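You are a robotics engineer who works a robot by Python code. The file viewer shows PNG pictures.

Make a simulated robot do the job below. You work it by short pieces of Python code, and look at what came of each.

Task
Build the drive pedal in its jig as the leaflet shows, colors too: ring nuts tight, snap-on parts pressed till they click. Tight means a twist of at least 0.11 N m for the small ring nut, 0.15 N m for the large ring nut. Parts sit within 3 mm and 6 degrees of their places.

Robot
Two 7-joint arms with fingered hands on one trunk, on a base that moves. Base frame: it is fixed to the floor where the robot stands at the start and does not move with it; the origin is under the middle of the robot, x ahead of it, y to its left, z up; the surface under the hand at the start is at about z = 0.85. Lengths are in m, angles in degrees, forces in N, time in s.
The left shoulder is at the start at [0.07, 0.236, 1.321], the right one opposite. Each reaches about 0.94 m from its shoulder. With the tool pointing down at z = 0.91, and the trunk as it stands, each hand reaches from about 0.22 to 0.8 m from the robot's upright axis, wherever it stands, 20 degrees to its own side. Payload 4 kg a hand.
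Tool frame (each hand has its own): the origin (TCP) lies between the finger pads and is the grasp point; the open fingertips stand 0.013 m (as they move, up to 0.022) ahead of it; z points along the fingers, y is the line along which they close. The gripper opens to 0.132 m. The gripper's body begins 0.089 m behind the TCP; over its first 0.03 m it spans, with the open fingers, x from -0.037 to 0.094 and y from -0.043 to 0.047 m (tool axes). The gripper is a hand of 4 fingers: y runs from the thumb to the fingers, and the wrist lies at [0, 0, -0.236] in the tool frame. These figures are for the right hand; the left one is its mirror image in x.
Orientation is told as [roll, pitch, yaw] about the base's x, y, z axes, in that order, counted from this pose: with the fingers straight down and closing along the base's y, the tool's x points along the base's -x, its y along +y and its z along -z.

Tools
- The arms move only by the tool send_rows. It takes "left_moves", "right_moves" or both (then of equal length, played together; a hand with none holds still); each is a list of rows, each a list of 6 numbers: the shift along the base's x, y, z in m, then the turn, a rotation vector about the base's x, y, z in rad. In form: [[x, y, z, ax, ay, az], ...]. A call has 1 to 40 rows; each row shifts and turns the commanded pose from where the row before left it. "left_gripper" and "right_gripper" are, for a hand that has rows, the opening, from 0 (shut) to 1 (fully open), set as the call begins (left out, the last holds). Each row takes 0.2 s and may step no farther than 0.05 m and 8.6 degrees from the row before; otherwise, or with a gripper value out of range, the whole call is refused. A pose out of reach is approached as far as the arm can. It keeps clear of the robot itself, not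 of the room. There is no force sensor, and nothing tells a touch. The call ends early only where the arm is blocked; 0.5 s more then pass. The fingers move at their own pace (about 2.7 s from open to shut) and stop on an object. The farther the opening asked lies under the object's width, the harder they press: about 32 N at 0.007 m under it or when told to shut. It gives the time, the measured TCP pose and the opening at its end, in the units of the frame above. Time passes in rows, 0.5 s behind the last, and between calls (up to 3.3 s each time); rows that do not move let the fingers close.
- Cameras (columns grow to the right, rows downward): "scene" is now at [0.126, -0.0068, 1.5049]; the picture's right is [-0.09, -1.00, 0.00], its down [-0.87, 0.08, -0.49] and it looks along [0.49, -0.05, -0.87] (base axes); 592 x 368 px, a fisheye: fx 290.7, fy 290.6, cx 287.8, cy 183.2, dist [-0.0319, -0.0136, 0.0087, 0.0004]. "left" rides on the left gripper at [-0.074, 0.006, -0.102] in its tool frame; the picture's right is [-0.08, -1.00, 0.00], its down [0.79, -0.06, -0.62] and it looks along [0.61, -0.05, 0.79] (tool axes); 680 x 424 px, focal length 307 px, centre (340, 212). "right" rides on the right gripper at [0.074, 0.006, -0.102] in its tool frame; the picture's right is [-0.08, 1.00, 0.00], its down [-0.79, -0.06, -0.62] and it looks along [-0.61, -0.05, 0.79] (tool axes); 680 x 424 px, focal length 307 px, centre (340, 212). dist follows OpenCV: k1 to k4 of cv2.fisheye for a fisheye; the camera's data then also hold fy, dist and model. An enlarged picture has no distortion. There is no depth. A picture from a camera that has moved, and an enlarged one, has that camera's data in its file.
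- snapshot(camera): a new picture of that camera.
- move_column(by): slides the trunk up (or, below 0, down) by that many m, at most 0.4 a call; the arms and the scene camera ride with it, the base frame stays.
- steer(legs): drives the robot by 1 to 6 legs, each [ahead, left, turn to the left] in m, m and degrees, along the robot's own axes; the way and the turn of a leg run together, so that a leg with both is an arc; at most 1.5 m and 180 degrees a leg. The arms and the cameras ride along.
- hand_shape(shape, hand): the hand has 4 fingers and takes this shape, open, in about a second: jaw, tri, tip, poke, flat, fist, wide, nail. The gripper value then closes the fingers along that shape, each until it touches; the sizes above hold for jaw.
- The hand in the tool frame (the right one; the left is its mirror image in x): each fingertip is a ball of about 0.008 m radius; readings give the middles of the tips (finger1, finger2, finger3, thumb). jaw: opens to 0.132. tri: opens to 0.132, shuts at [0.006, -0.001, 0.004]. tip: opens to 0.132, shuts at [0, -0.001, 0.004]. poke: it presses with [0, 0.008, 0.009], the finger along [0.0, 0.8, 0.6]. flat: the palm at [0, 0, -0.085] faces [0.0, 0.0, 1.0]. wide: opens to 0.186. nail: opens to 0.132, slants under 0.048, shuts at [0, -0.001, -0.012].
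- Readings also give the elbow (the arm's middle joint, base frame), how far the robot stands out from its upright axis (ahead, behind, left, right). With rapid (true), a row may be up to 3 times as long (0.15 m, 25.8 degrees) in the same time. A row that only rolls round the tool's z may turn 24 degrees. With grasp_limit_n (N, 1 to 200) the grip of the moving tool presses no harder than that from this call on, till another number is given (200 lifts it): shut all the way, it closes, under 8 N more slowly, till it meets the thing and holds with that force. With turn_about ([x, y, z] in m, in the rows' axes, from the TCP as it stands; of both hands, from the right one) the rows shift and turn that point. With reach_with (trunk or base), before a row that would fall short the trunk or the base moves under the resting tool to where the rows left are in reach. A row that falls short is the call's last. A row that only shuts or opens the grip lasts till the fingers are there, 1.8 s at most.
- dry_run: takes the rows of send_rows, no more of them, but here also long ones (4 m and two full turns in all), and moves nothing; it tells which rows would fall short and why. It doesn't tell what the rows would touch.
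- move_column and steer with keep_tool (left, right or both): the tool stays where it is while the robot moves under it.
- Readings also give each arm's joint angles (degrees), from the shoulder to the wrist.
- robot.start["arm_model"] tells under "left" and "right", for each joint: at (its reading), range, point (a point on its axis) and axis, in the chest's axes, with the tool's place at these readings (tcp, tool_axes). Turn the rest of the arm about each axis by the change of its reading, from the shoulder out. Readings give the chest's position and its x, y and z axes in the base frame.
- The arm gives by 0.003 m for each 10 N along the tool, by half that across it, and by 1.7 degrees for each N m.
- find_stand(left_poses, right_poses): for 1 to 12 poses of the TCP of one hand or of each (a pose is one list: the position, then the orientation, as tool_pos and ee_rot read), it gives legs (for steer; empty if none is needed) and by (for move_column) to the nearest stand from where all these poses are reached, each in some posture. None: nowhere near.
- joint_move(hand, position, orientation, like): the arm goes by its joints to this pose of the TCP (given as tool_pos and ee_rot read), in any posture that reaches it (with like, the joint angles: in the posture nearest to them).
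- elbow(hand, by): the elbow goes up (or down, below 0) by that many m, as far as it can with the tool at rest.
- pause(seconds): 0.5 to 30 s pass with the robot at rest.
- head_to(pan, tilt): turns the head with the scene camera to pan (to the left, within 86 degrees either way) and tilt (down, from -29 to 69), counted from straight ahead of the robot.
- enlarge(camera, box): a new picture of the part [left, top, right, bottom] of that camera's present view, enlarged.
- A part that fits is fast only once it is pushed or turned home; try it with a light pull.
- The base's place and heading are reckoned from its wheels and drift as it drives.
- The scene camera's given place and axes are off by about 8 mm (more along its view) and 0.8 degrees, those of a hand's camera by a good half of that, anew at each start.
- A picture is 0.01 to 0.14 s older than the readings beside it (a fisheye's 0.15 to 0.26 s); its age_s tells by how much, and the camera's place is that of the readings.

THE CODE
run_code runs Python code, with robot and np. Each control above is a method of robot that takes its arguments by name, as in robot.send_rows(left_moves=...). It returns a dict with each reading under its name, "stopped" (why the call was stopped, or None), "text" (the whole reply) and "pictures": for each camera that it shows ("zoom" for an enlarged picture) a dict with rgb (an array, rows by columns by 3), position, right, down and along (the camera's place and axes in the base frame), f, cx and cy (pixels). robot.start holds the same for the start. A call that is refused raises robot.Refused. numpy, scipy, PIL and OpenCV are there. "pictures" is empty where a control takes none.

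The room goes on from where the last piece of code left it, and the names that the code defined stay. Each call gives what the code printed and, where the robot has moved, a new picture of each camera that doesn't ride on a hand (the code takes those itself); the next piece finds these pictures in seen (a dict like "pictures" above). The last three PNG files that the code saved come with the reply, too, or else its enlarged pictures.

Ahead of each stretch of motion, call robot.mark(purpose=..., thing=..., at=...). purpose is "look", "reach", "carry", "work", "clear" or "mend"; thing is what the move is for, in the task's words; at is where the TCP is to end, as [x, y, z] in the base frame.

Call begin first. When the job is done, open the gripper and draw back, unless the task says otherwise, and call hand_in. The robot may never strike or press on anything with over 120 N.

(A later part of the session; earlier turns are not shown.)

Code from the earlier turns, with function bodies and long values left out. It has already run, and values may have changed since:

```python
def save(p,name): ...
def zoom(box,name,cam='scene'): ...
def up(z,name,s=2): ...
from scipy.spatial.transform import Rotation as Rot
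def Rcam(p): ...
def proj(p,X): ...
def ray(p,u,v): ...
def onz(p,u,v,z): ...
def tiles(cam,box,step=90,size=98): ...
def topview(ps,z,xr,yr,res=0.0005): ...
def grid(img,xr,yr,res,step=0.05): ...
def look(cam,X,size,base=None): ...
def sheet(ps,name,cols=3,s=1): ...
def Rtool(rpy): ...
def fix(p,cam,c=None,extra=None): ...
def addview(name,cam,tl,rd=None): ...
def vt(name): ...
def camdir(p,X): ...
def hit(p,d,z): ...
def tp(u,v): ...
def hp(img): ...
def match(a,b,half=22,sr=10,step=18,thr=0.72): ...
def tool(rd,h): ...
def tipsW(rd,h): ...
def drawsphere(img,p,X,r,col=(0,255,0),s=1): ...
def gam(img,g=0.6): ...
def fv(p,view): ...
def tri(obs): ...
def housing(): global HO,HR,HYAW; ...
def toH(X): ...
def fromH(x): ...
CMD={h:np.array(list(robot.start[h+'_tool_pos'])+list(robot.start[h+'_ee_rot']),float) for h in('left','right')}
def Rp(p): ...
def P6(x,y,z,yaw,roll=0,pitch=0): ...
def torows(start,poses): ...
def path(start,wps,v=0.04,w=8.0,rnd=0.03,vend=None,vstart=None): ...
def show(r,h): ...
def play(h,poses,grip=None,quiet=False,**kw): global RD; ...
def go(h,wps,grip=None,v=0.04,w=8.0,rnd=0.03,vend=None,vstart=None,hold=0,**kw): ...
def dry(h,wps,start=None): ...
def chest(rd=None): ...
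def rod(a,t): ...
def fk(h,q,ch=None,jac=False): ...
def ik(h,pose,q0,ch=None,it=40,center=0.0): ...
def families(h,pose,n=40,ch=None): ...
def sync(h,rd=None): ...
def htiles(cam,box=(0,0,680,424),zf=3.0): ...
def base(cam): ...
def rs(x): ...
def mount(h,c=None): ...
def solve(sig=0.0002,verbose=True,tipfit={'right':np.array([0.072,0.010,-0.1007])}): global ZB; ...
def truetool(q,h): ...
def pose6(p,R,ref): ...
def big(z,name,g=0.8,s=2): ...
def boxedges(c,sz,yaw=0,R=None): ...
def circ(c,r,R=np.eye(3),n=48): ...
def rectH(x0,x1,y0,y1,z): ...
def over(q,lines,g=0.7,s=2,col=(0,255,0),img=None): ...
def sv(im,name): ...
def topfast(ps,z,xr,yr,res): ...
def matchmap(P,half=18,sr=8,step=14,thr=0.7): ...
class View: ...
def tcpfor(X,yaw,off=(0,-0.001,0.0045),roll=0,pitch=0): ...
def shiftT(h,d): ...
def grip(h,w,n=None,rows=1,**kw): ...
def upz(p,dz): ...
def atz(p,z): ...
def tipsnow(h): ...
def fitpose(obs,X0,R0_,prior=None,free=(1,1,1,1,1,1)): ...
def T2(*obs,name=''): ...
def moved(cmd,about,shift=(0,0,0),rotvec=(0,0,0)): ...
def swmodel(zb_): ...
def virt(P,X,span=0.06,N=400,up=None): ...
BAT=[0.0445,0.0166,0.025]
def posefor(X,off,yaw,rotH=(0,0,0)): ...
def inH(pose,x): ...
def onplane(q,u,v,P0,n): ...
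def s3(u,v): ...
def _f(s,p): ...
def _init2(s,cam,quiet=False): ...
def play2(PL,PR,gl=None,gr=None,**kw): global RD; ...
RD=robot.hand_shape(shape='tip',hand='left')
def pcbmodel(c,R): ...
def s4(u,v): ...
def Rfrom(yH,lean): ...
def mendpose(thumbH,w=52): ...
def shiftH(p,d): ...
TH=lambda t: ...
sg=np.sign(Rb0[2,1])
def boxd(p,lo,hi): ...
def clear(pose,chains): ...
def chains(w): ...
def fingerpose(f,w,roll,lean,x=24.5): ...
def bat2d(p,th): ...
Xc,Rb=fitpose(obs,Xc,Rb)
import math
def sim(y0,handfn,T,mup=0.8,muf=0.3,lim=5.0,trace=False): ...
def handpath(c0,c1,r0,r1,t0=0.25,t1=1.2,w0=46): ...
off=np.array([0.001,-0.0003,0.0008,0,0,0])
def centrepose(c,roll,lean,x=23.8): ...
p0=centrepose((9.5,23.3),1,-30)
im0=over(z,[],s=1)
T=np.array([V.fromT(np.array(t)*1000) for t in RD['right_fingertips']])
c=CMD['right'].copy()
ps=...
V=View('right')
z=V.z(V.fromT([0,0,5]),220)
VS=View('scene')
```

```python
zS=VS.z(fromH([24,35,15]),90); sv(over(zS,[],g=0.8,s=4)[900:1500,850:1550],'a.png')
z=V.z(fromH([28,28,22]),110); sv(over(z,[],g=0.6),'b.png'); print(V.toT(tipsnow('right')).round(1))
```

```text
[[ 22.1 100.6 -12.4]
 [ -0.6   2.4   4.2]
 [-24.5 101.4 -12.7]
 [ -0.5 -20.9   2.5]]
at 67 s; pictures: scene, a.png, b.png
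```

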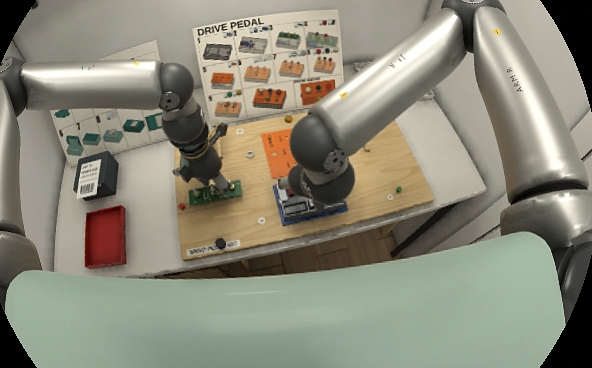

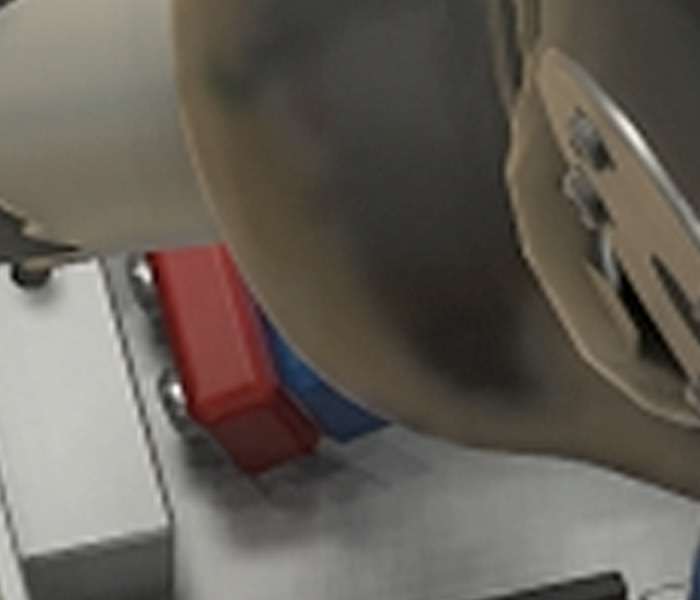

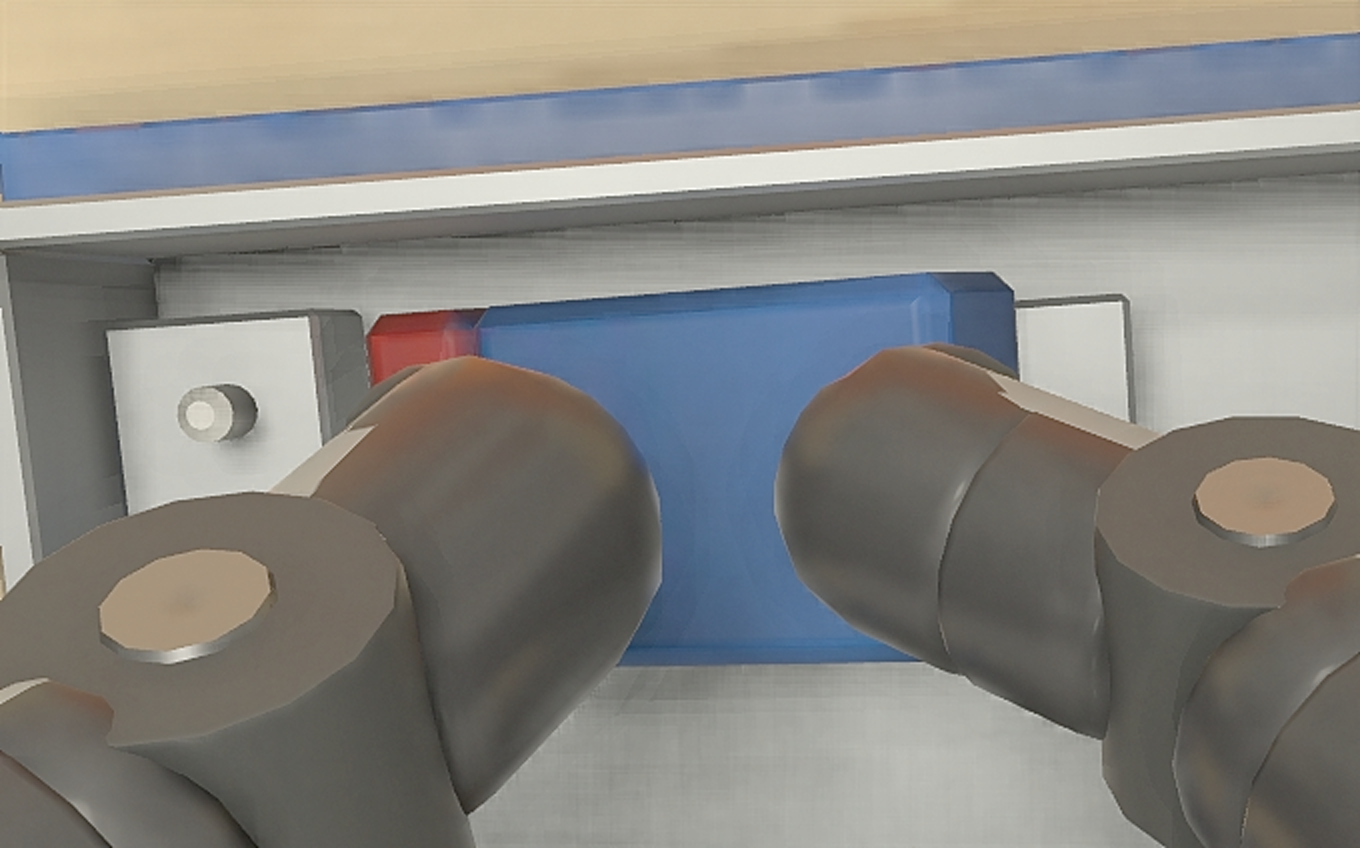

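```python
obs=[(z,915,293,(-20.5,8.3*sg,-11.35)),(z,384,333,(20.5,8.3*sg,-11.35)),(z,1012,290,(-22,-6.8*sg,-11.35)),(zS,(200+850)/2,(403+900)/2,(20.5,8.3*sg,11.35)),(zS,(250+850)/2,(470+900)/2,(20.5,-7*sg,12.7))]
Xc,Rb=fitpose(obs,Xc,Rb,prior=[.02]*3+[.3,.3,.05]); print(toH(Xc),(HR.T@Rb))
for p in[(22,8.3*sg,0),(22,-8.3*sg,0),(-22,8.3*sg,0),(-22,-8.3*sg,0)]: print(toH(Xc+Rb@np.array(p)/1000).round(1))
def sim2(y0,handfn,T,mup=0.8,muf=0.3,lim=8.0,touch=0.3,w0=46):
    L,Wt=22.15,8.3; m=0.045e-3; I=m*(44.3**2+16.6**2)/12; dt=1e-4
    th=math.atan2(13,y0-4.6); e=(math.cos(th),-math.sin(th)); n=(math.sin(th),math.cos(th))
    y=y0-L*e[0]+Wt*n[0]; zz=4.7-L*e[1]+Wt*n[1]; vy=vz=w_=0.; anch={}; out=[]; hf=ht=w0/2; slow=[0,0]; sqs=[0,0]
    for k in range(int(T/dt)):
        c,s=math.cos(th),math.sin(th); Fy=0;Fz=-m*9810;M=0; cy,cz,ro,wt=handfn(k*dt); ro=math.radians(ro)
        for i in(0,1):
            if sqs[i]>touch: slow[i]=1
        if min(sqs)<lim:
            if hf>wt/2-4*(wt==0): hf-=(2.7 if slow[0] else 25)*dt
            if ht>wt/2-4*(wt==0): ht-=(2.7 if slow[1] else 25)*dt
        cons=[]
        for a in(-L,L):
            for b in(-Wt,Wt):
                py=y+a*c+b*s; pz=zz-a*s+b*c
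                if pz<4.7: cons.append((('f',a,b),py,pz,0,1,4.7-pz,muf,20,0,0))
                if py>54.3 and pz<17.7: cons.append((('w',a,b),py,pz,-1,0,py-54.3,muf,20,0,0))
        balls=[('F',cy-(7.8+hf)*math.cos(ro),cz+(7.8+hf)*math.sin(ro),8,mup,2),('T',cy+(10.3+ht)*math.cos(ro),cz-(10.3+ht)*math.sin(ro),9.3,mup,2),('B',4.1,17.2,0.5,muf,20),('B2',-4.1,17.2,0.5,muf,20),('B3',54.8,17.2,0.5,muf,20)]
        for nm,by,bz,r,mu,K in balls:
            a=(by-y)*c-(bz-zz)*s; b=(by-y)*s+(bz-zz)*c; aa=max(-L,min(L,a)); bb=max(-Wt,min(Wt,b)); d=math.hypot(a-aa,b-bb)
            if 1e-9<d<r:
                py=y+aa*c+bb*s; pz=zz-aa*s+bb*c; cons.append((nm,py,pz,(py-by)/d,(pz-bz)/d,r-d,mu,K,by,bz))
        na={}; sqs=[0,0]
        for nm,py,pz,ny,nz,pen,mu,K,by,bz in cons:
            ry,rz=py-y,pz-zz; uy=vy+w_*rz; uz=vz-w_*ry; st=0
            if nm in anch: st,oy,oz=anch[nm]; uy-=(by-oy)/dt; uz-=(bz-oz)/dt
            N=max(0,K*pen-0.01*(uy*ny+uz*nz)); ut=-uy*nz+uz*ny; st+=ut*dt; F=-K*st-0.004*ut
            if abs(F)>mu*N: F=math.copysign(mu*N,F); st=-F/K
            na[nm]=(st,by,bz); fy=N*ny-F*nz; fz=N*nz+F*ny; Fy+=fy;Fz+=fz; M+=rz*fy-ry*fz
            if nm=='F': sqs[0]=fy
            if nm=='T': sqs[1]=-fy
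        anch=na; vy+=Fy/m*dt; vz+=Fz/m*dt; w_+=M/I*dt; y+=vy*dt; zz+=vz*dt; th+=w_*dt
        if k%int(T/dt/6)==0: out.append(round(math.degrees(th)))
    loc=[(round((b[1]-y)*c-(b[2]-zz)*s,1),round((b[1]-y)*s+(b[2]-zz)*c,1)) for b in balls[:2]]
    return out,round(math.degrees(th)),(round(y,1),round(zz,1)),loc,round(min(sqs),1),[(round(b[1],1),round(b[2],1)) for b in balls[:2]]
def replay(t):
    ts=[0,.2,.4,.6,.8,1.4,1.6,1.8,2.0]; return (10+np.interp(t,ts,[0,.5,2,4,5.5,5.5,5.5,5.5,5.5]),22.5+np.interp(t,ts,[0,1,3.5,6.5,8,8,12,20,30]),1,0)
for mup in(0.4,0.8):
    for touch in(0.15,0.5): print('replay',mup,touch,sim2(23,replay,2.4,mup,0.3,8,touch,49))
for cz,ro in((26,0),(25,4),(24.5,6),(26,3)):
  for mup,muf in((0.2,0.3),(0.6,0.3),(1.0,0.4)):
    for touch in(0.15,0.6): print(cz,ro,mup,touch,sim2(23,lambda t:(10,cz,ro,0),8,mup,muf,8,touch,46))
```

```text
fit resid mm [ 0.19  0.15 -0.19 -0.17 -0.15 -0.08 -0.09 -0.08  0.25  0.17]
[24.5691 27.1644 18.1939] [[ 0.0067  0.0091 -0.9999]
 [ 0.9452 -0.3264  0.0033]
 [-0.3263 -0.9452 -0.0108]]
[24.6 50.7 18.9]
[24.8 45.3  3.2]
[24.3  9.1 33.2]
[24.5  3.7 17.5]
replay 0.4 0.15 ([35, 35, 42, 42, 44, 23, 23], 23, (np.float64(17.2), np.float64(21.1)), [(np.float64(-35.4), np.float64(19.3)), (np.float64(10.8), np.float64(38.4))], 0, [(np.float64(-7.7), np.float64(52.9)), (np.float64(42.3), np.float64(52.0))])
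replay 0.4 0.5 ([35, 39, 57, 72, 90, 90, 90], 90, (np.float64(26.3), np.float64(46.2)), [(np.float64(-6.3), np.float64(-14.7)), (np.float64(-6.0), np.float64(16.0))], np.float64(3.3), [(np.float64(11.7), np.float64(52.6)), (np.float64(42.3), np.float64(52.0))])
replay 0.8 0.15 ([35, 35, 42, 42, 45, 24, 24], 24, (np.float64(16.7), np.float64(21.2)), [(np.float64(-35.1), np.float64(19.1)), (np.float64(11.0), np.float64(38.5))], 0, [(np.float64(-7.7), np.float64(52.9)), (np.float64(42.3), np.float64(52.0))])
replay 0.8 0.5 ([35, 35, 42, 42, 45, 24, 24], 24, (np.float64(16.6), np.float64(21.3)), [(np.float64(-34.8), np.float64(19.2)), (np.float64(11.0), np.float64(38.6))], 0, [(np.float64(-7.4), np.float64(52.9)), (np.float64(42.3), np.float64(52.0))])
26 0 0.2 0.15 ([35, 38, 45, 56, 71, 75, 75], 75, (10.1, 28.2), [(-1.0, -12.4), (5.5, 12.0)], 8.0, [(-2.1, 26.0), (23.2, 26.0)])
26 0 0.2 0.6 ([35, 90, 90, 90, 90, 90, 90], 90, (18.5, 26.8), [(0.8, -12.3), (0.9, 13.5)], 8.0, [(6.2, 26.0), (32.0, 26.0)])
26 0 0.6 0.15 ([35, 38, 45, 56, 68, 68, 68], 68, (9.0, 28.3), [(-2.7, -12.8), (8.1, 13.8)], 8.0, [(-3.8, 26.0), (24.8, 26.0)])
26 0 0.6 0.6 ([35, 70, 71, 71, 71, 71, 71], 71, (17.9, 28.3), [(-2.0, -12.7), (7.4, 14.1)], 8.0, [(5.2, 26.0), (33.7, 26.0)])
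26 0 1.0 0.15 ([35, 40, 48, 57, 58, 58, 58], 58, (7.7, 27.9), [(-6.1, -13.4), (10.9, 14.0)], 8.0, [(-6.9, 26.0), (25.4, 26.0)])
26 0 1.0 0.6 ([35, 41, 49, 59, 59, 59, 59], 59, (9.3, 28.0), [(-5.7, -13.4), (11.0, 14.7)], 8.0, [(-5.1, 26.0), (27.5, 26.0)])
25 4 0.2 0.15 ([35, 41, 48, 59, 72, 77, 77], 77, (10.5, 28.1), [(-0.4, -12.4), (6.7, 11.4)], 8.0, [(-1.7, 25.8), (23.1, 24.1)])
25 4 0.2 0.6 ([35, 90, 91, 91, 91, 91, 91], 91, (18.5, 27.0), [(1.9, -12.3), (3.3, 13.6)], 8.0, [(6.2, 25.3), (32.1, 23.5)])
25 4 0.6 0.15 ([35, 42, 49, 60, 68, 69, 69], 69, (8.7, 29.3), [(-1.4, -12.8), (10.6, 12.7)], 8.0, [(-3.8, 26.0), (24.3, 24.0)])
25 4 0.6 0.6 ([35, 42, 50, 61, 72, 72, 72], 72, (9.7, 28.3), [(-1.6, -12.8), (9.1, 13.7)], 8.0, [(-3.0, 25.9), (25.5, 23.9)])
25 4 1.0 0.15 ([35, 42, 49, 59, 63, 63, 63], 63, (8.2, 28.2), [(-4.5, -13.3), (12.1, 13.9)], 8.0, [(-5.7, 26.1), (26.2, 23.9)])
25 4 1.0 0.6 ([35, 42, 49, 60, 64, 64, 64], 64, (8.9, 28.2), [(-4.1, -13.3), (12.2, 14.6)], 8.0, [(-4.9, 26.0), (27.4, 23.8)])
24.5 6 0.2 0.15 ([35, 42, 50, 60, 73, 79, 79], 79, (10.7, 28.0), [(-0.1, -12.4), (7.1, 11.2)], 8.0, [(-1.4, 25.7), (23.1, 23.1)])
24.5 6 0.2 0.6 ([35, 90, 91, 91, 91, 91, 91], 91, (18.6, 27.1), [(2.6, -12.3), (4.6, 13.6)], 8.0, [(6.2, 24.9), (32.0, 22.2)])
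24.5 6 0.6 0.15 ([35, 43, 50, 60, 70, 71, 71], 71, (8.9, 29.7), [(-0.5, -12.8), (11.5, 12.5)], 8.0, [(-3.3, 25.9), (24.5, 23.0)])
24.5 6 0.6 0.6 ([35, 43, 50, 61, 72, 73, 73], 73, (9.8, 28.3), [(-1.3, -12.8), (9.7, 13.3)], 8.0, [(-2.8, 25.8), (25.3, 22.9)])
24.5 6 1.0 0.15 ([35, 43, 50, 59, 64, 65, 65], 65, (8.3, 28.7), [(-3.4, -13.3), (13.1, 13.8)], 8.0, [(-5.2, 26.1), (26.3, 22.8)])
24.5 6 1.0 0.6 ([35, 43, 50, 61, 66, 66, 66], 66, (8.8, 28.3), [(-3.5, -13.3), (12.7, 14.6)], 8.0, [(-4.8, 26.1), (27.3, 22.7)])
26 3 0.2 0.15 ([35, 40, 47, 58, 72, 77, 77], 77, (10.4, 28.1), [(-1.4, -12.4), (5.7, 11.7)], 8.0, [(-2.0, 26.6), (23.1, 25.3)])
26 3 0.2 0.6 ([35, 90, 90, 91, 91, 91, 91], 91, (18.5, 26.9), [(0.8, -12.3), (2.0, 13.6)], 8.0, [(6.2, 26.2), (32.1, 24.8)])
26 3 0.6 0.15 ([35, 42, 49, 60, 67, 67, 67], 67, (8.6, 28.9), [(-3.0, -12.8), (9.3, 12.8)], 8.0, [(-4.4, 26.8), (23.9, 25.3)])
26 3 0.6 0.6 ([35, 42, 50, 63, 73, 73, 73], 73, (9.9, 28.3), [(-2.2, -12.8), (7.6, 14.0)], 8.0, [(-3.0, 26.7), (25.5, 25.2)])
26 3 1.0 0.15 ([35, 42, 49, 59, 60, 60, 60], 60, (8.0, 28.1), [(-6.2, -13.4), (11.5, 14.3)], 8.0, [(-6.7, 26.9), (26.1, 25.2)])
26 3 1.0 0.6 ([35, 42, 50, 60, 63, 63, 63], 63, (9.3, 28.2), [(-5.4, -13.3), (11.1, 14.6)], 8.0, [(-4.9, 26.8), (27.4, 25.1)])
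at 67 s; pictures: none, as the robot has not moved
```

```python
off=np.array([0.001,-0.0003,0.0006,0,0,0])
Rm=Rfrom([0,-np.cos(np.radians(6)),np.sin(np.radians(6))],-30)
w_=[mendpose([23.7,51.5,45],50),mendpose([23.7,51.8,33],50)]; print(clear(mendpose([23.7,52,28.7],50),chains(50)))
go('right',[p-off for p in w_],grip=0.050,v=0.006,rnd=0.004,vend=0.004,grasp_limit_n=16)
V=View('right'); z=V.z(V.fromT([0,0,5]),190); im=over(z,boxedges(Xc,BAT,R=Rb)); sv(im,'a.png')
T=np.array([V.fromT(np.array(t)*1000) for t in RD['right_fingertips']]); print(toH(T).round(1),V.toT(tipsnow('right')).round(1))
```

```text
{'wallL': np.float64(3.6), 'blkL': np.float64(2.0)}
right t=68.8 [ 0.4417 -0.0152  0.9108] [   7.    29.8 -168.4] off mm [0.1 1.  0.9] deg [ 0.1 -0.2  0.1] w 0.0497 stop None
view right n=185 med 0.11 e [ 0.71 -0.9   1.27] [-0.1   0.06  0.02] | true-cmd mm [ 0.83 -1.21 -0.22] deg [ 0.21 -0.22  0.19]
[[ 36.4 -82.   72.4]
 [ 24.1 -17.1  39. ]
 [ -4.9 -86.3  50.9]
 [ 22.9  49.1  32.6]] [[ 22.4 100.5 -13.2]
 [  0.3  31.1   3.7]
 [-23.3 101.4 -13.8]
 [ -0.1 -36.    3.3]]
at 69 s; pictures: scene, a.png
```

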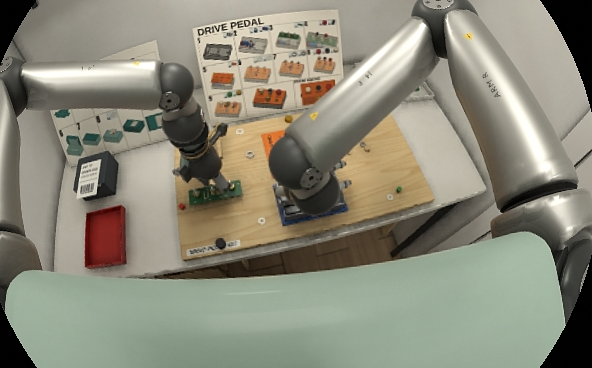

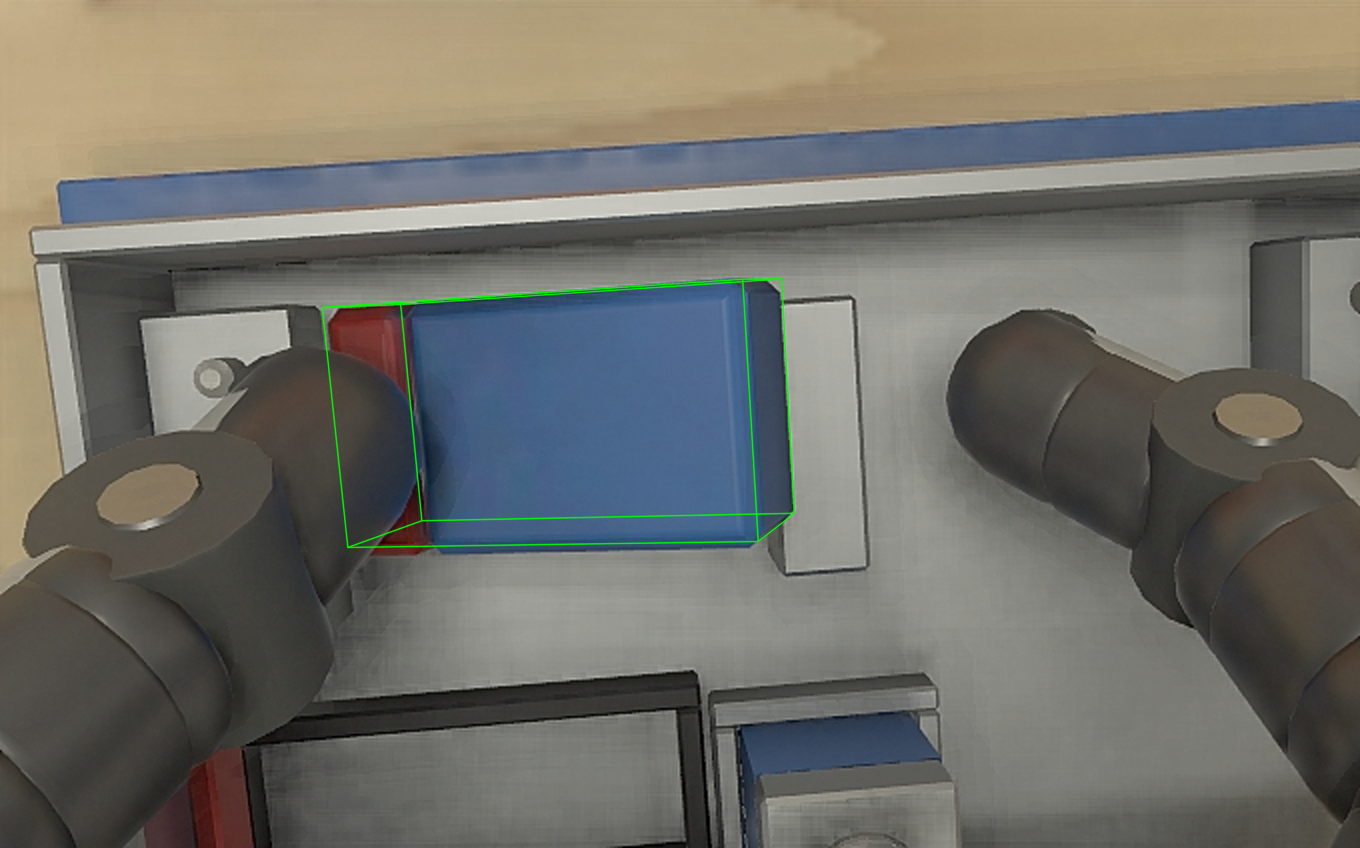

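```python
c0=CMD['right'].copy(); th0=np.array([23.0,50.0,32.6])
go('right',[TH([23.8,51.8,29.0]),TH([24.2,41,27.8]),TH([24.3,37.5,25.9])],v=0.003,rnd=0.001,vstart=0.002)
V=View('right'); z=V.z(V.fromT([0,0,5]),190); sv(over(z,[]),'a.png')
T=np.array([V.fromT(np.array(t)*1000) for t in RD['right_fingertips']]); print(toH(T).round(1))
```

```text
right t=70.5 [ 0.4437 -0.0265  0.9055] [   6.8   29.9 -168.3] off mm [-1.   1.8  2.3] deg [-0.1 -0.1  0.2] w 0.0508 stop None
view right n=149 med 0.08 e [0.73 0.92 0.9 ] [-0.08  0.05  0.02] | true-cmd mm [0.69 0.36 1.97] deg [-0.03 -0.15  0.19]
[[ 38.  -93.   67.5]
 [ 25.6 -28.1  34.4]
 [ -3.3 -97.3  46. ]
 [ 24.6  40.1  28.7]]
at 71 s; pictures: scene, a.png
```

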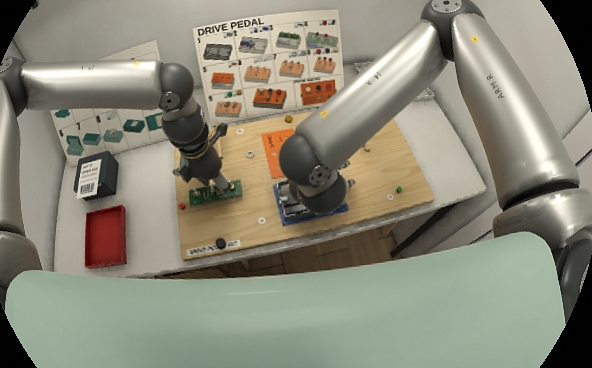

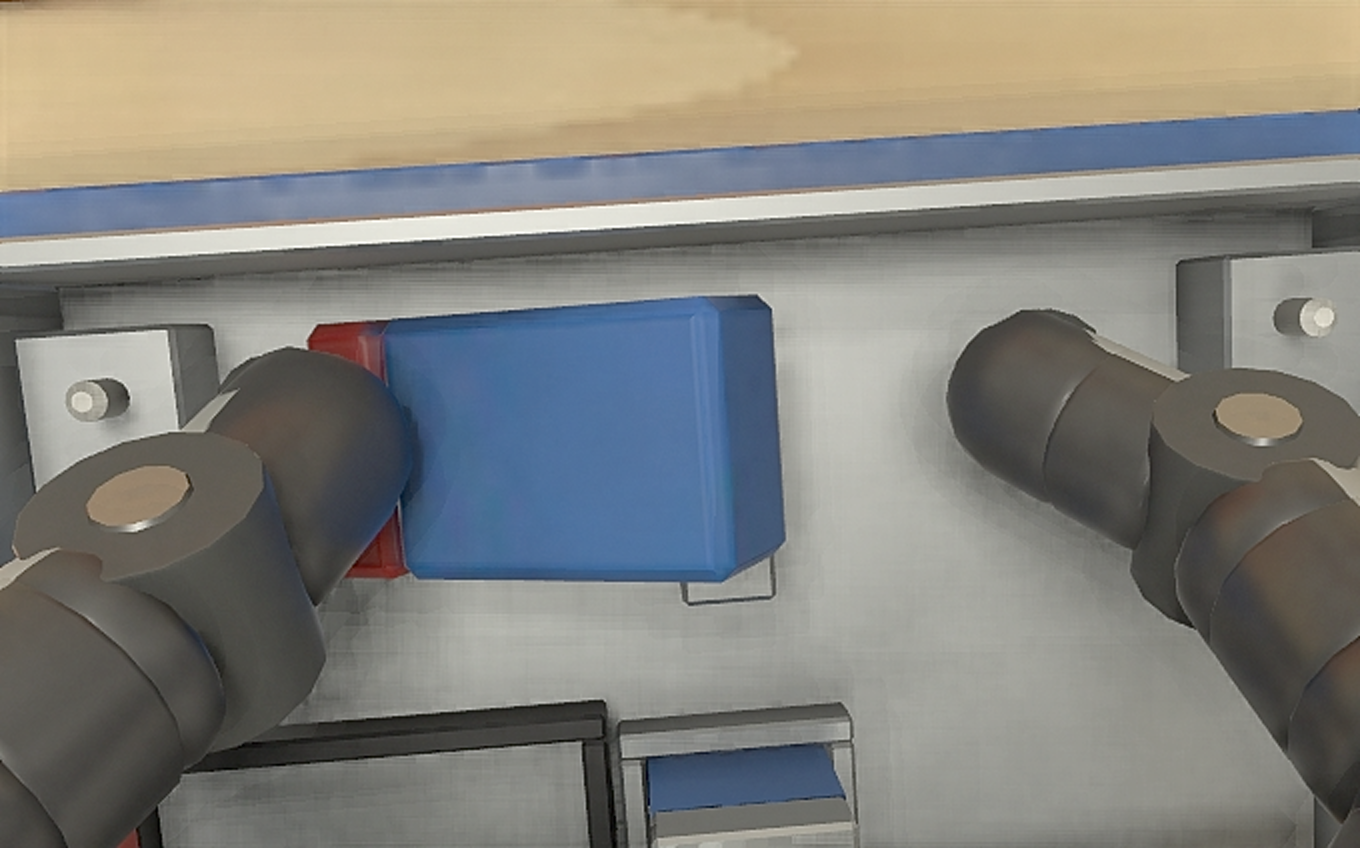

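```python
def fitbat(z,bf,bn,rf,rn,bbn,bbf):
    global Xc,Rb
    M=[(-20.5,8.3*sg,-11.35),(-20.5,8.3*sg,11.35),(20.5,8.3*sg,-11.35),(20.5,8.3*sg,11.35),(-22,-6.8*sg,11.35),(-22,-6.8*sg,-11.35)]
    Xc,Rb=fitpose([(z,*uv,m) for uv,m in zip((bf,bn,rf,rn,bbn,bbf),M) if uv],Xc,Rb); print(toH(Xc).round(1),'tilt %.0f'%np.degrees(np.arcsin(-Rb[2,0])),[toH(Xc+Rb@np.array(p)/1000).round(1)[1:] for p in[(22,8.3*sg,0),(22,-8.3*sg,0),(-22,8.3*sg,0),(-22,-8.3*sg,0)]])
fitbat(z,(694,312),(713,564),(319,338),None,(784,540),(771,312))
go('right',[TH([24.3,41,30]),TH([24.3,47.5,27.8]),TH([24.3,47,24.8]),TH([24.3,39.8,23.6])],v=0.004,rnd=0.001,quiet=True)
off=np.array([0.0008,-0.0007,0.0,0,0,0])
p0=centrepose((8.5,25.2),3,-30,x=24.3); print(clear(p0,chains(50)))
go('right',[p0-off],v=0.003,w=3)
V=View('right'); z=V.z(V.fromT([0,0,5]),190); sv(over(z,[]),'a.png')
T=np.array([V.fromT(np.array(t)*1000) for t in RD['right_fingertips']]); print(toH(T).round(1))
```

```text
fit resid mm [ 0.17 -0.05 -0.13  0.08  0.03  0.09 -0.05 -0.01 -0.02 -0.11]
[23.9 17.8 20.3] tilt 26 [array([41.2, 18.2]), array([33.9,  3.3]), array([ 1.6, 37.4]), array([-5.7, 22.4])]
{'blkL': np.float64(2.6)}
right t=73.3 [ 0.4441 -0.0237  0.8997] [   3.5   29.8 -170.1] off mm [0.6 0.3 0.4] deg [ 0.  -0.2  0.1] w 0.0501 stop None
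view right n=145 med 0.08 e [ 1.25  0.58 -0.25] [-0.08 -0.03 -0.01] | true-cmd mm [ 1.52 -1.01  0.3 ] deg [ 0.23 -0.36  0.22]
[[ 38.  -91.5  57. ]
 [ 25.6 -25.   27.1]
 [ -3.4 -94.7  35.5]
 [ 24.8  43.4  24.7]]
at 73 s; pictures: scene, a.png
```

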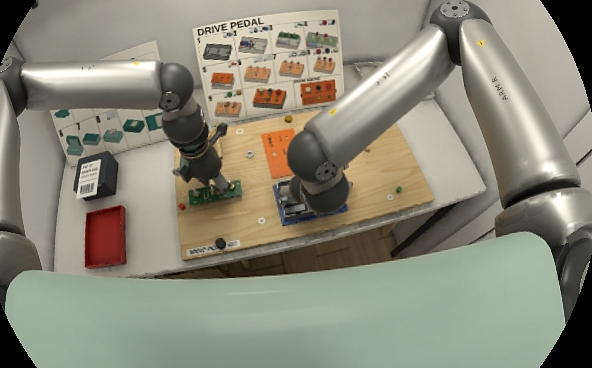

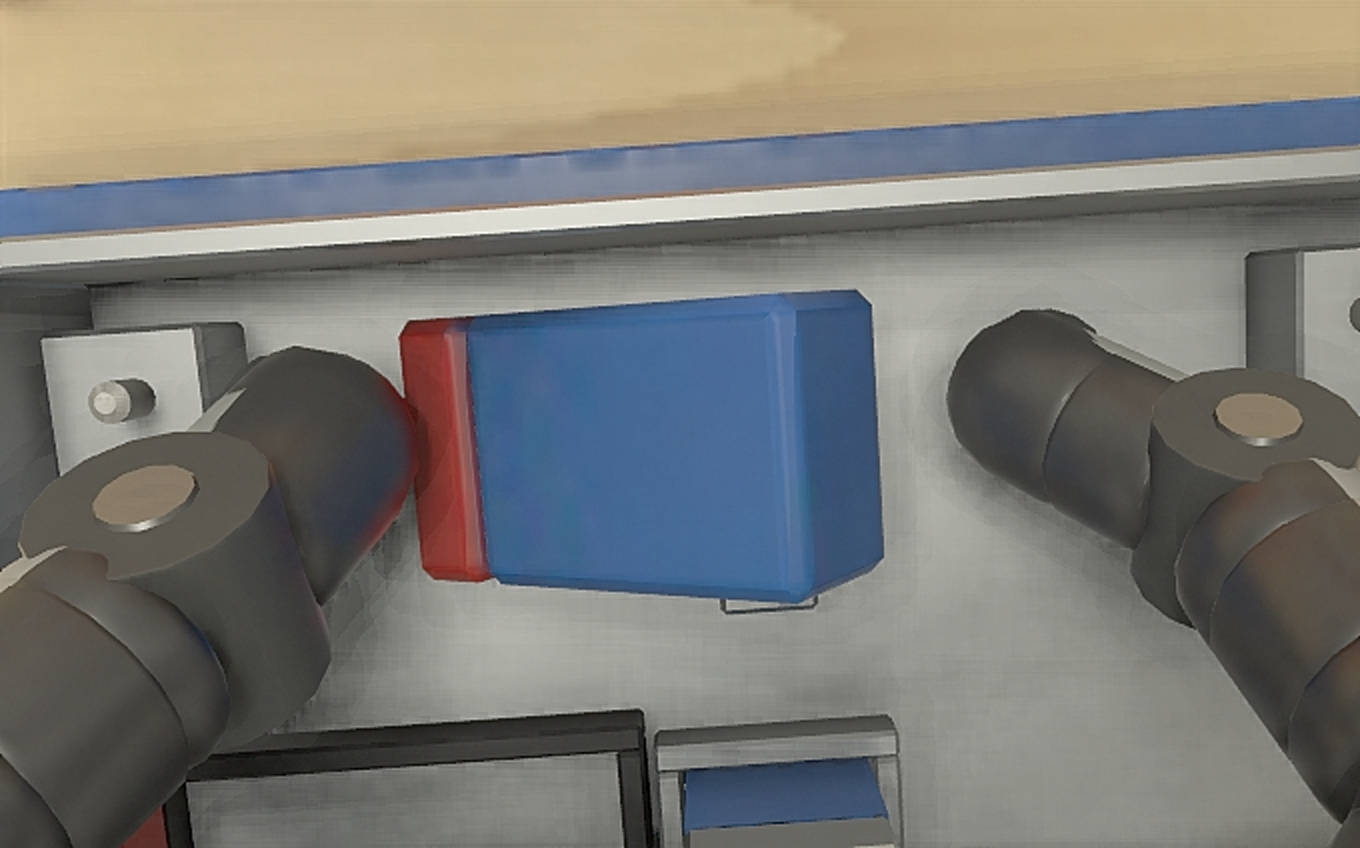

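```python
fitbat(z,(768,313),(789,583),(413,333),(435,573),(883,557),(872,307))
play('right',[shiftH(CMD['right'],[-0.5,0,-1.3])],quiet=True)
grip('right',0.0,12,rows=10); print(RD['right_fingertips'])
V=View('right'); z=V.z(V.fromT([0,0,5]),190); sv(over(z,[]),'a.png')
T=tipsnow('right'); print(V.toT(T).round(1),toH(T).round(1))
```

```text
fit resid mm [ 0.18 -0.2  -0.19  0.22 -0.05  0.58 -0.13 -0.51  0.16 -0.06  0.01 -0.03]
[23.5 12.  22.5] tilt 34 [array([34.9, 17. ]), array([25.6,  3.3]), array([-1.5, 41.8]), array([-10.8,  28. ])]
right t=76.7 [ 0.4428 -0.026   0.8997] [   3.7   29.6 -169.7] off mm [-0.2 -2.   1.7] deg [ 0.2 -0.4  0.5] w 0.0229 stop None
  tips [0.0003, 0.0121, 0.003] [-0.0001, -0.0226, 0.0016]
[[0.0231, 0.0784, 0.0044], [0.0003, 0.0121, 0.003], [-0.023, 0.0901, -0.0025], [-0.0001, -0.0226, 0.0016]]
view right n=172 med 0.08 e [-0.41 -0.42  0.87] [-0.15 -0.    0.03] | true-cmd mm [ 0.5  -2.73  1.53] deg [ 0.4  -0.42  0.46]
[[ 22.6  74.7   4.6]
 [ -0.4   8.3   3.2]
 [-23.8  86.6  -1.4]
 [ -0.  -25.    2.3]] [[ 43.3 -67.3  40.8]
 [ 22.3  -1.8  26.8]
 [  0.  -80.4  23.8]
 [ 21.9  31.6  25.8]]
at 77 s; pictures: scene, a.png
```

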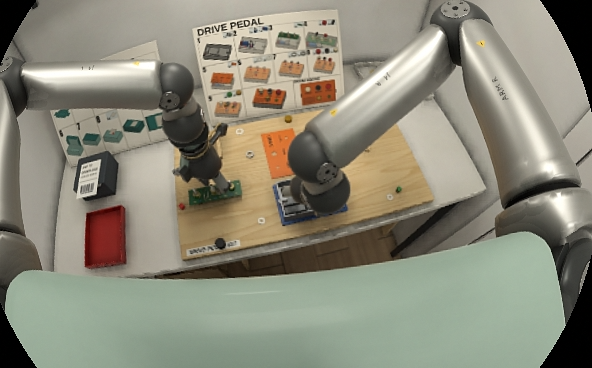

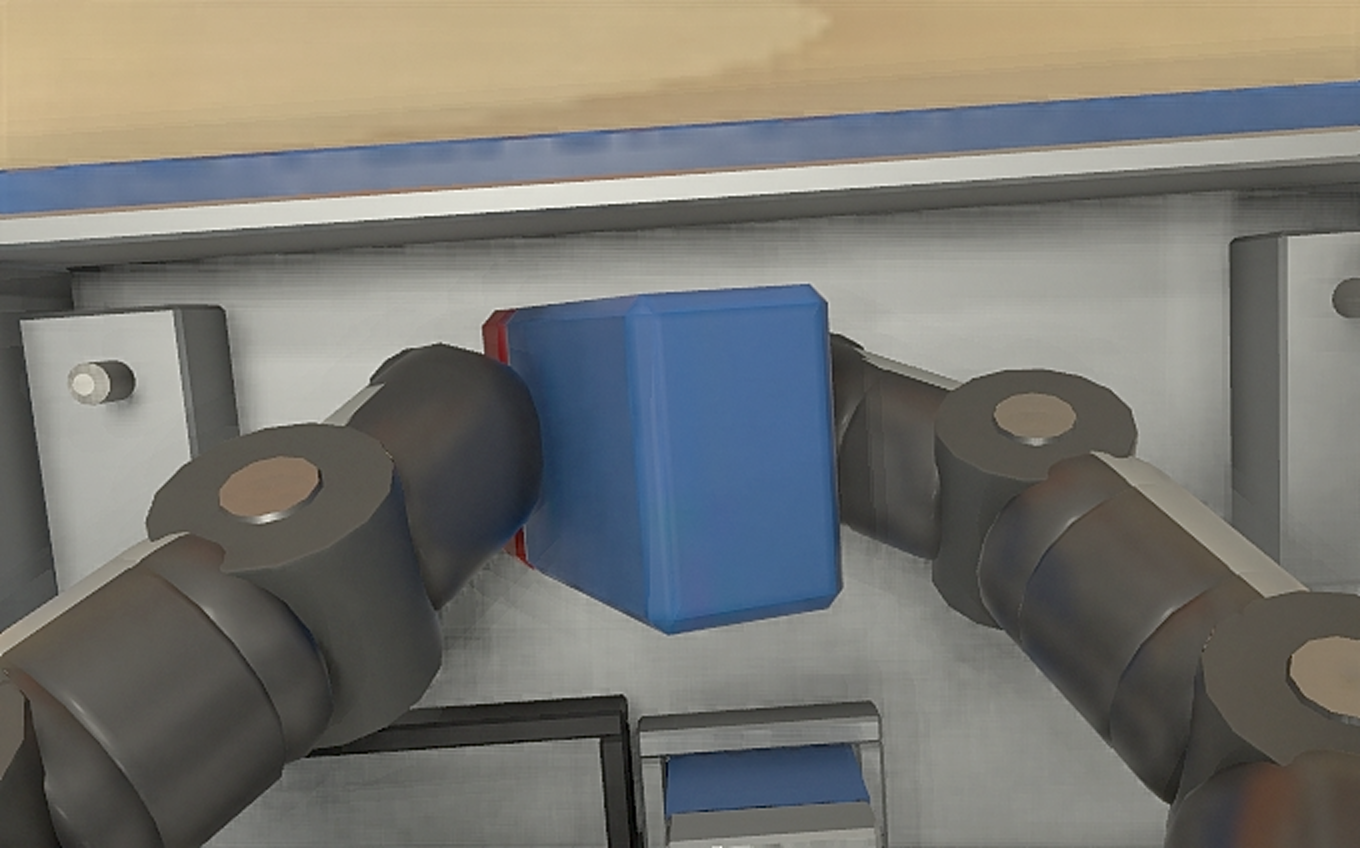

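```python
c=CMD['right'].copy()
go('right',[shiftH(c,[0,-4,5]),shiftH(c,[0,-6,50])],v=0.008,vstart=0.003,rnd=0.003,grasp_limit_n=16,grip=0.0); print(RD['right_fingertips'])
V=View('right'); z=V.z(V.fromT([0,0,5]),190); sv(over(z,[]),'a.png')
VS=View('scene'); zS=VS.z(V.fromT([0,0,5]),90); big(zS,'b.png')
```

```text
right t=78.7 [ 0.4428 -0.03    0.9492] [   3.5   29.7 -170.2] off mm [-1.1 -0.   1.2] deg [ 0.  -0.3  0. ] w 0.0197 stop None
[[0.0231, 0.0784, 0.0044], [0.0001, 0.0094, 0.0032], [-0.0228, 0.0782, 0.0043], [-0.0001, -0.0211, 0.0025]]
view right n=307 med 0.12 e [ 0.01 -0.97  0.42] [-0.14 -0.1  -0.06] | true-cmd mm [ 1.07 -0.94  0.17] deg [ 0.22 -0.39  0.21]
view scene n=1076 med 0.10 e [-0.41 -0.02 -0.1 ] [-0.01 -0.01  0.01]
at 79 s; pictures: scene, a.png, b.png
```

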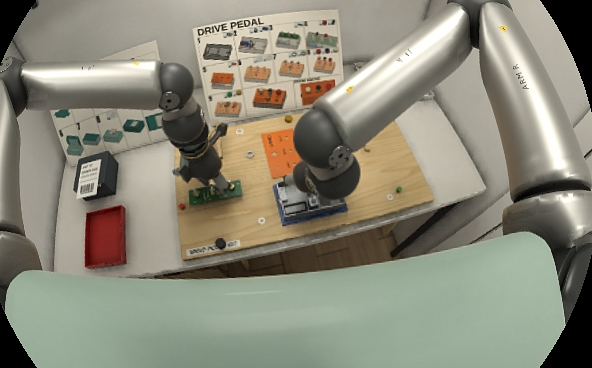

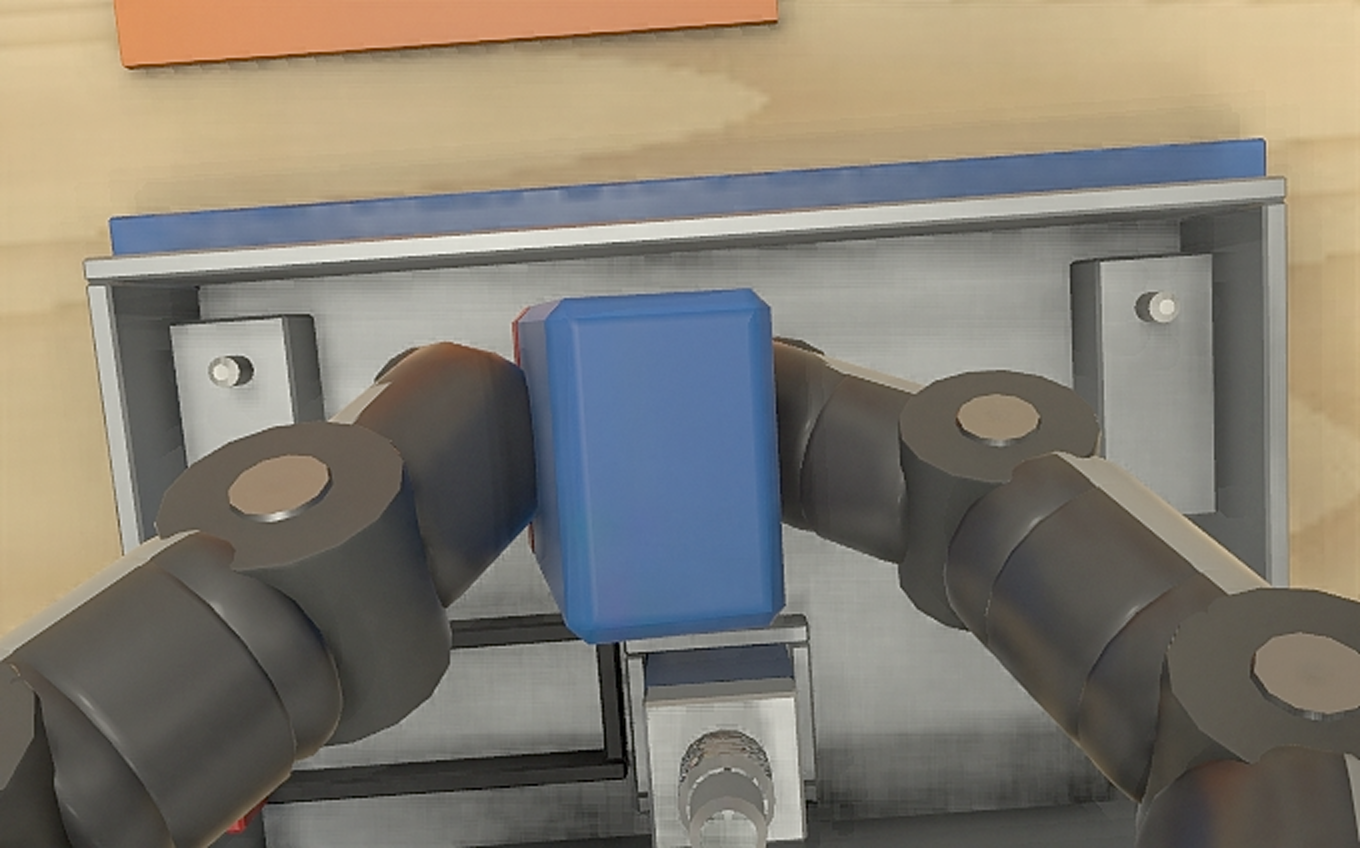

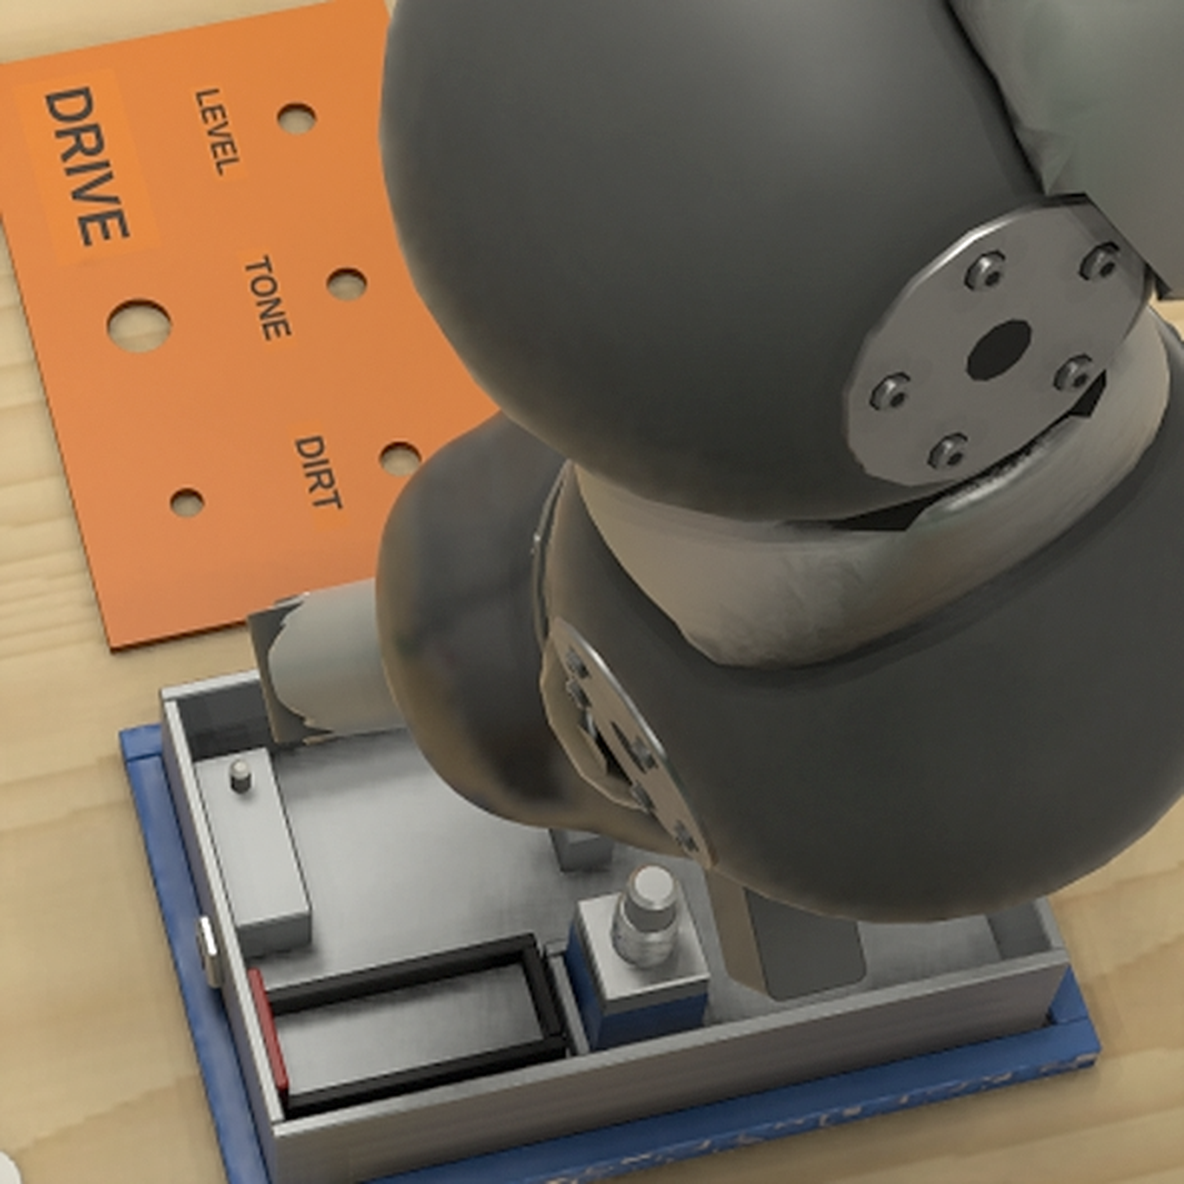

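```python
Rb0=Rot.from_rotvec(HR@[np.radians(-48),0,0]).as_matrix()@Rb
obs=[(z,570,320,(-22.15,6.8*sg,-11.35)),(z,750,308,(-22.15,-6.8*sg,-11.35)),(z,593,614,(-22.15,6.8*sg,11.35)),(z,765,600,(-22.15,-6.8*sg,11.35)),(z,513,323,(20.5,8.3*sg,-11.35))]
Xc,Rb=fitpose(obs,V.fromT([0,-5,2]),Rb0,prior=[.003,.003,.003,.5,.5,.5]); bT=V.toT(Xc); RbT=V.R.T@Rb; print(bT,RbT)
sv(over(z,boxedges(Xc,BAT,R=Rb)),'c.png')
Rs_=Rot.from_rotvec(HR@[36,0,0],degrees=True).as_matrix()@Rtool([0,0,90+HYAW]); Bw=Rs_@RbT
# take out the battery's own skew, so that its flat faces stand upright and along the housing
n=HR.T@Bw[:,1]; n*=np.sign(n[0]); ax=np.cross(n,[1,0,0]); Rs_=Rot.from_rotvec(HR@ax).as_matrix()@Rs_; Bw=Rs_@RbT; print('battery axes in H',HR.T@Bw)
low=min((Bw@np.array([a,b_,c_])/1000)[2] for a in(-22.15,22.15) for b_ in(-8.3,8.3) for c_ in(-12.7,12.7)); print('lowest',low)
def batpose(H_): return pose6(fromH(H_)-Rs_@bT/1000,Rs_,[0,0,0,0,0,98])
sd=batpose([-55,-150,-low*1000+5]); print(sd,inH(batpose([-55,-150,12.7]),[94,6,-89]).round(),inH(batpose([-55,-150,12.7]),[23,78,4]).round())
c=CMD['right']; w1=shiftH(c,[0,-25,15]); w2=upz(sd,0.06)
ps=path(c,[w1,w2,sd],v=0.03,w=8,rnd=0.03,vend=0.005); print(len(ps),robot.dry_run(right_moves=torows(c,ps))['text'][:200])
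print([toH(p[:3]).round() for p in ps[::2]])
```

```text
fit resid mm [ 0.11 -0.11 -0.09  0.03  0.01  0.18 -0.04 -0.09  0.02 -0.  ]
[ 0.1827 -4.6851  2.8299] [[-0.4794 -0.1359 -0.867 ]
 [-0.2538  0.9672 -0.0112]
 [ 0.8401  0.2147 -0.4982]]
battery axes in H [[ 0.0028 -1.      0.0001]
 [ 0.9121  0.0026  0.41  ]
 [-0.41   -0.001   0.9121]]
lowest -0.02067297208848615
[  0.3867  -0.1957   0.8986   6.6279 -36.4503 107.6769] [ -33. -279.   31.] [-132. -187.    6.]
18 every row is in reach
right fingertips at the last pose, as now bent (base frame): [[0.319, -0.24, 0.89], [0.378, -0.197, 0.898], [0.308, -0.204, 0.917], [0.406, -0.186, 0.895]]
[array([ 20., -13.,  88.]), array([  9., -41.,  92.]), array([ -3., -60.,  92.]), array([-14., -79.,  91.]), array([-26., -98.,  90.]), array([ -38., -117.,   90.]), array([ -49., -137.,   88.]), array([ -59., -152.,   61.]), array([ -59., -153.,   35.])]
at 79 s; pictures: scene, c.png
```

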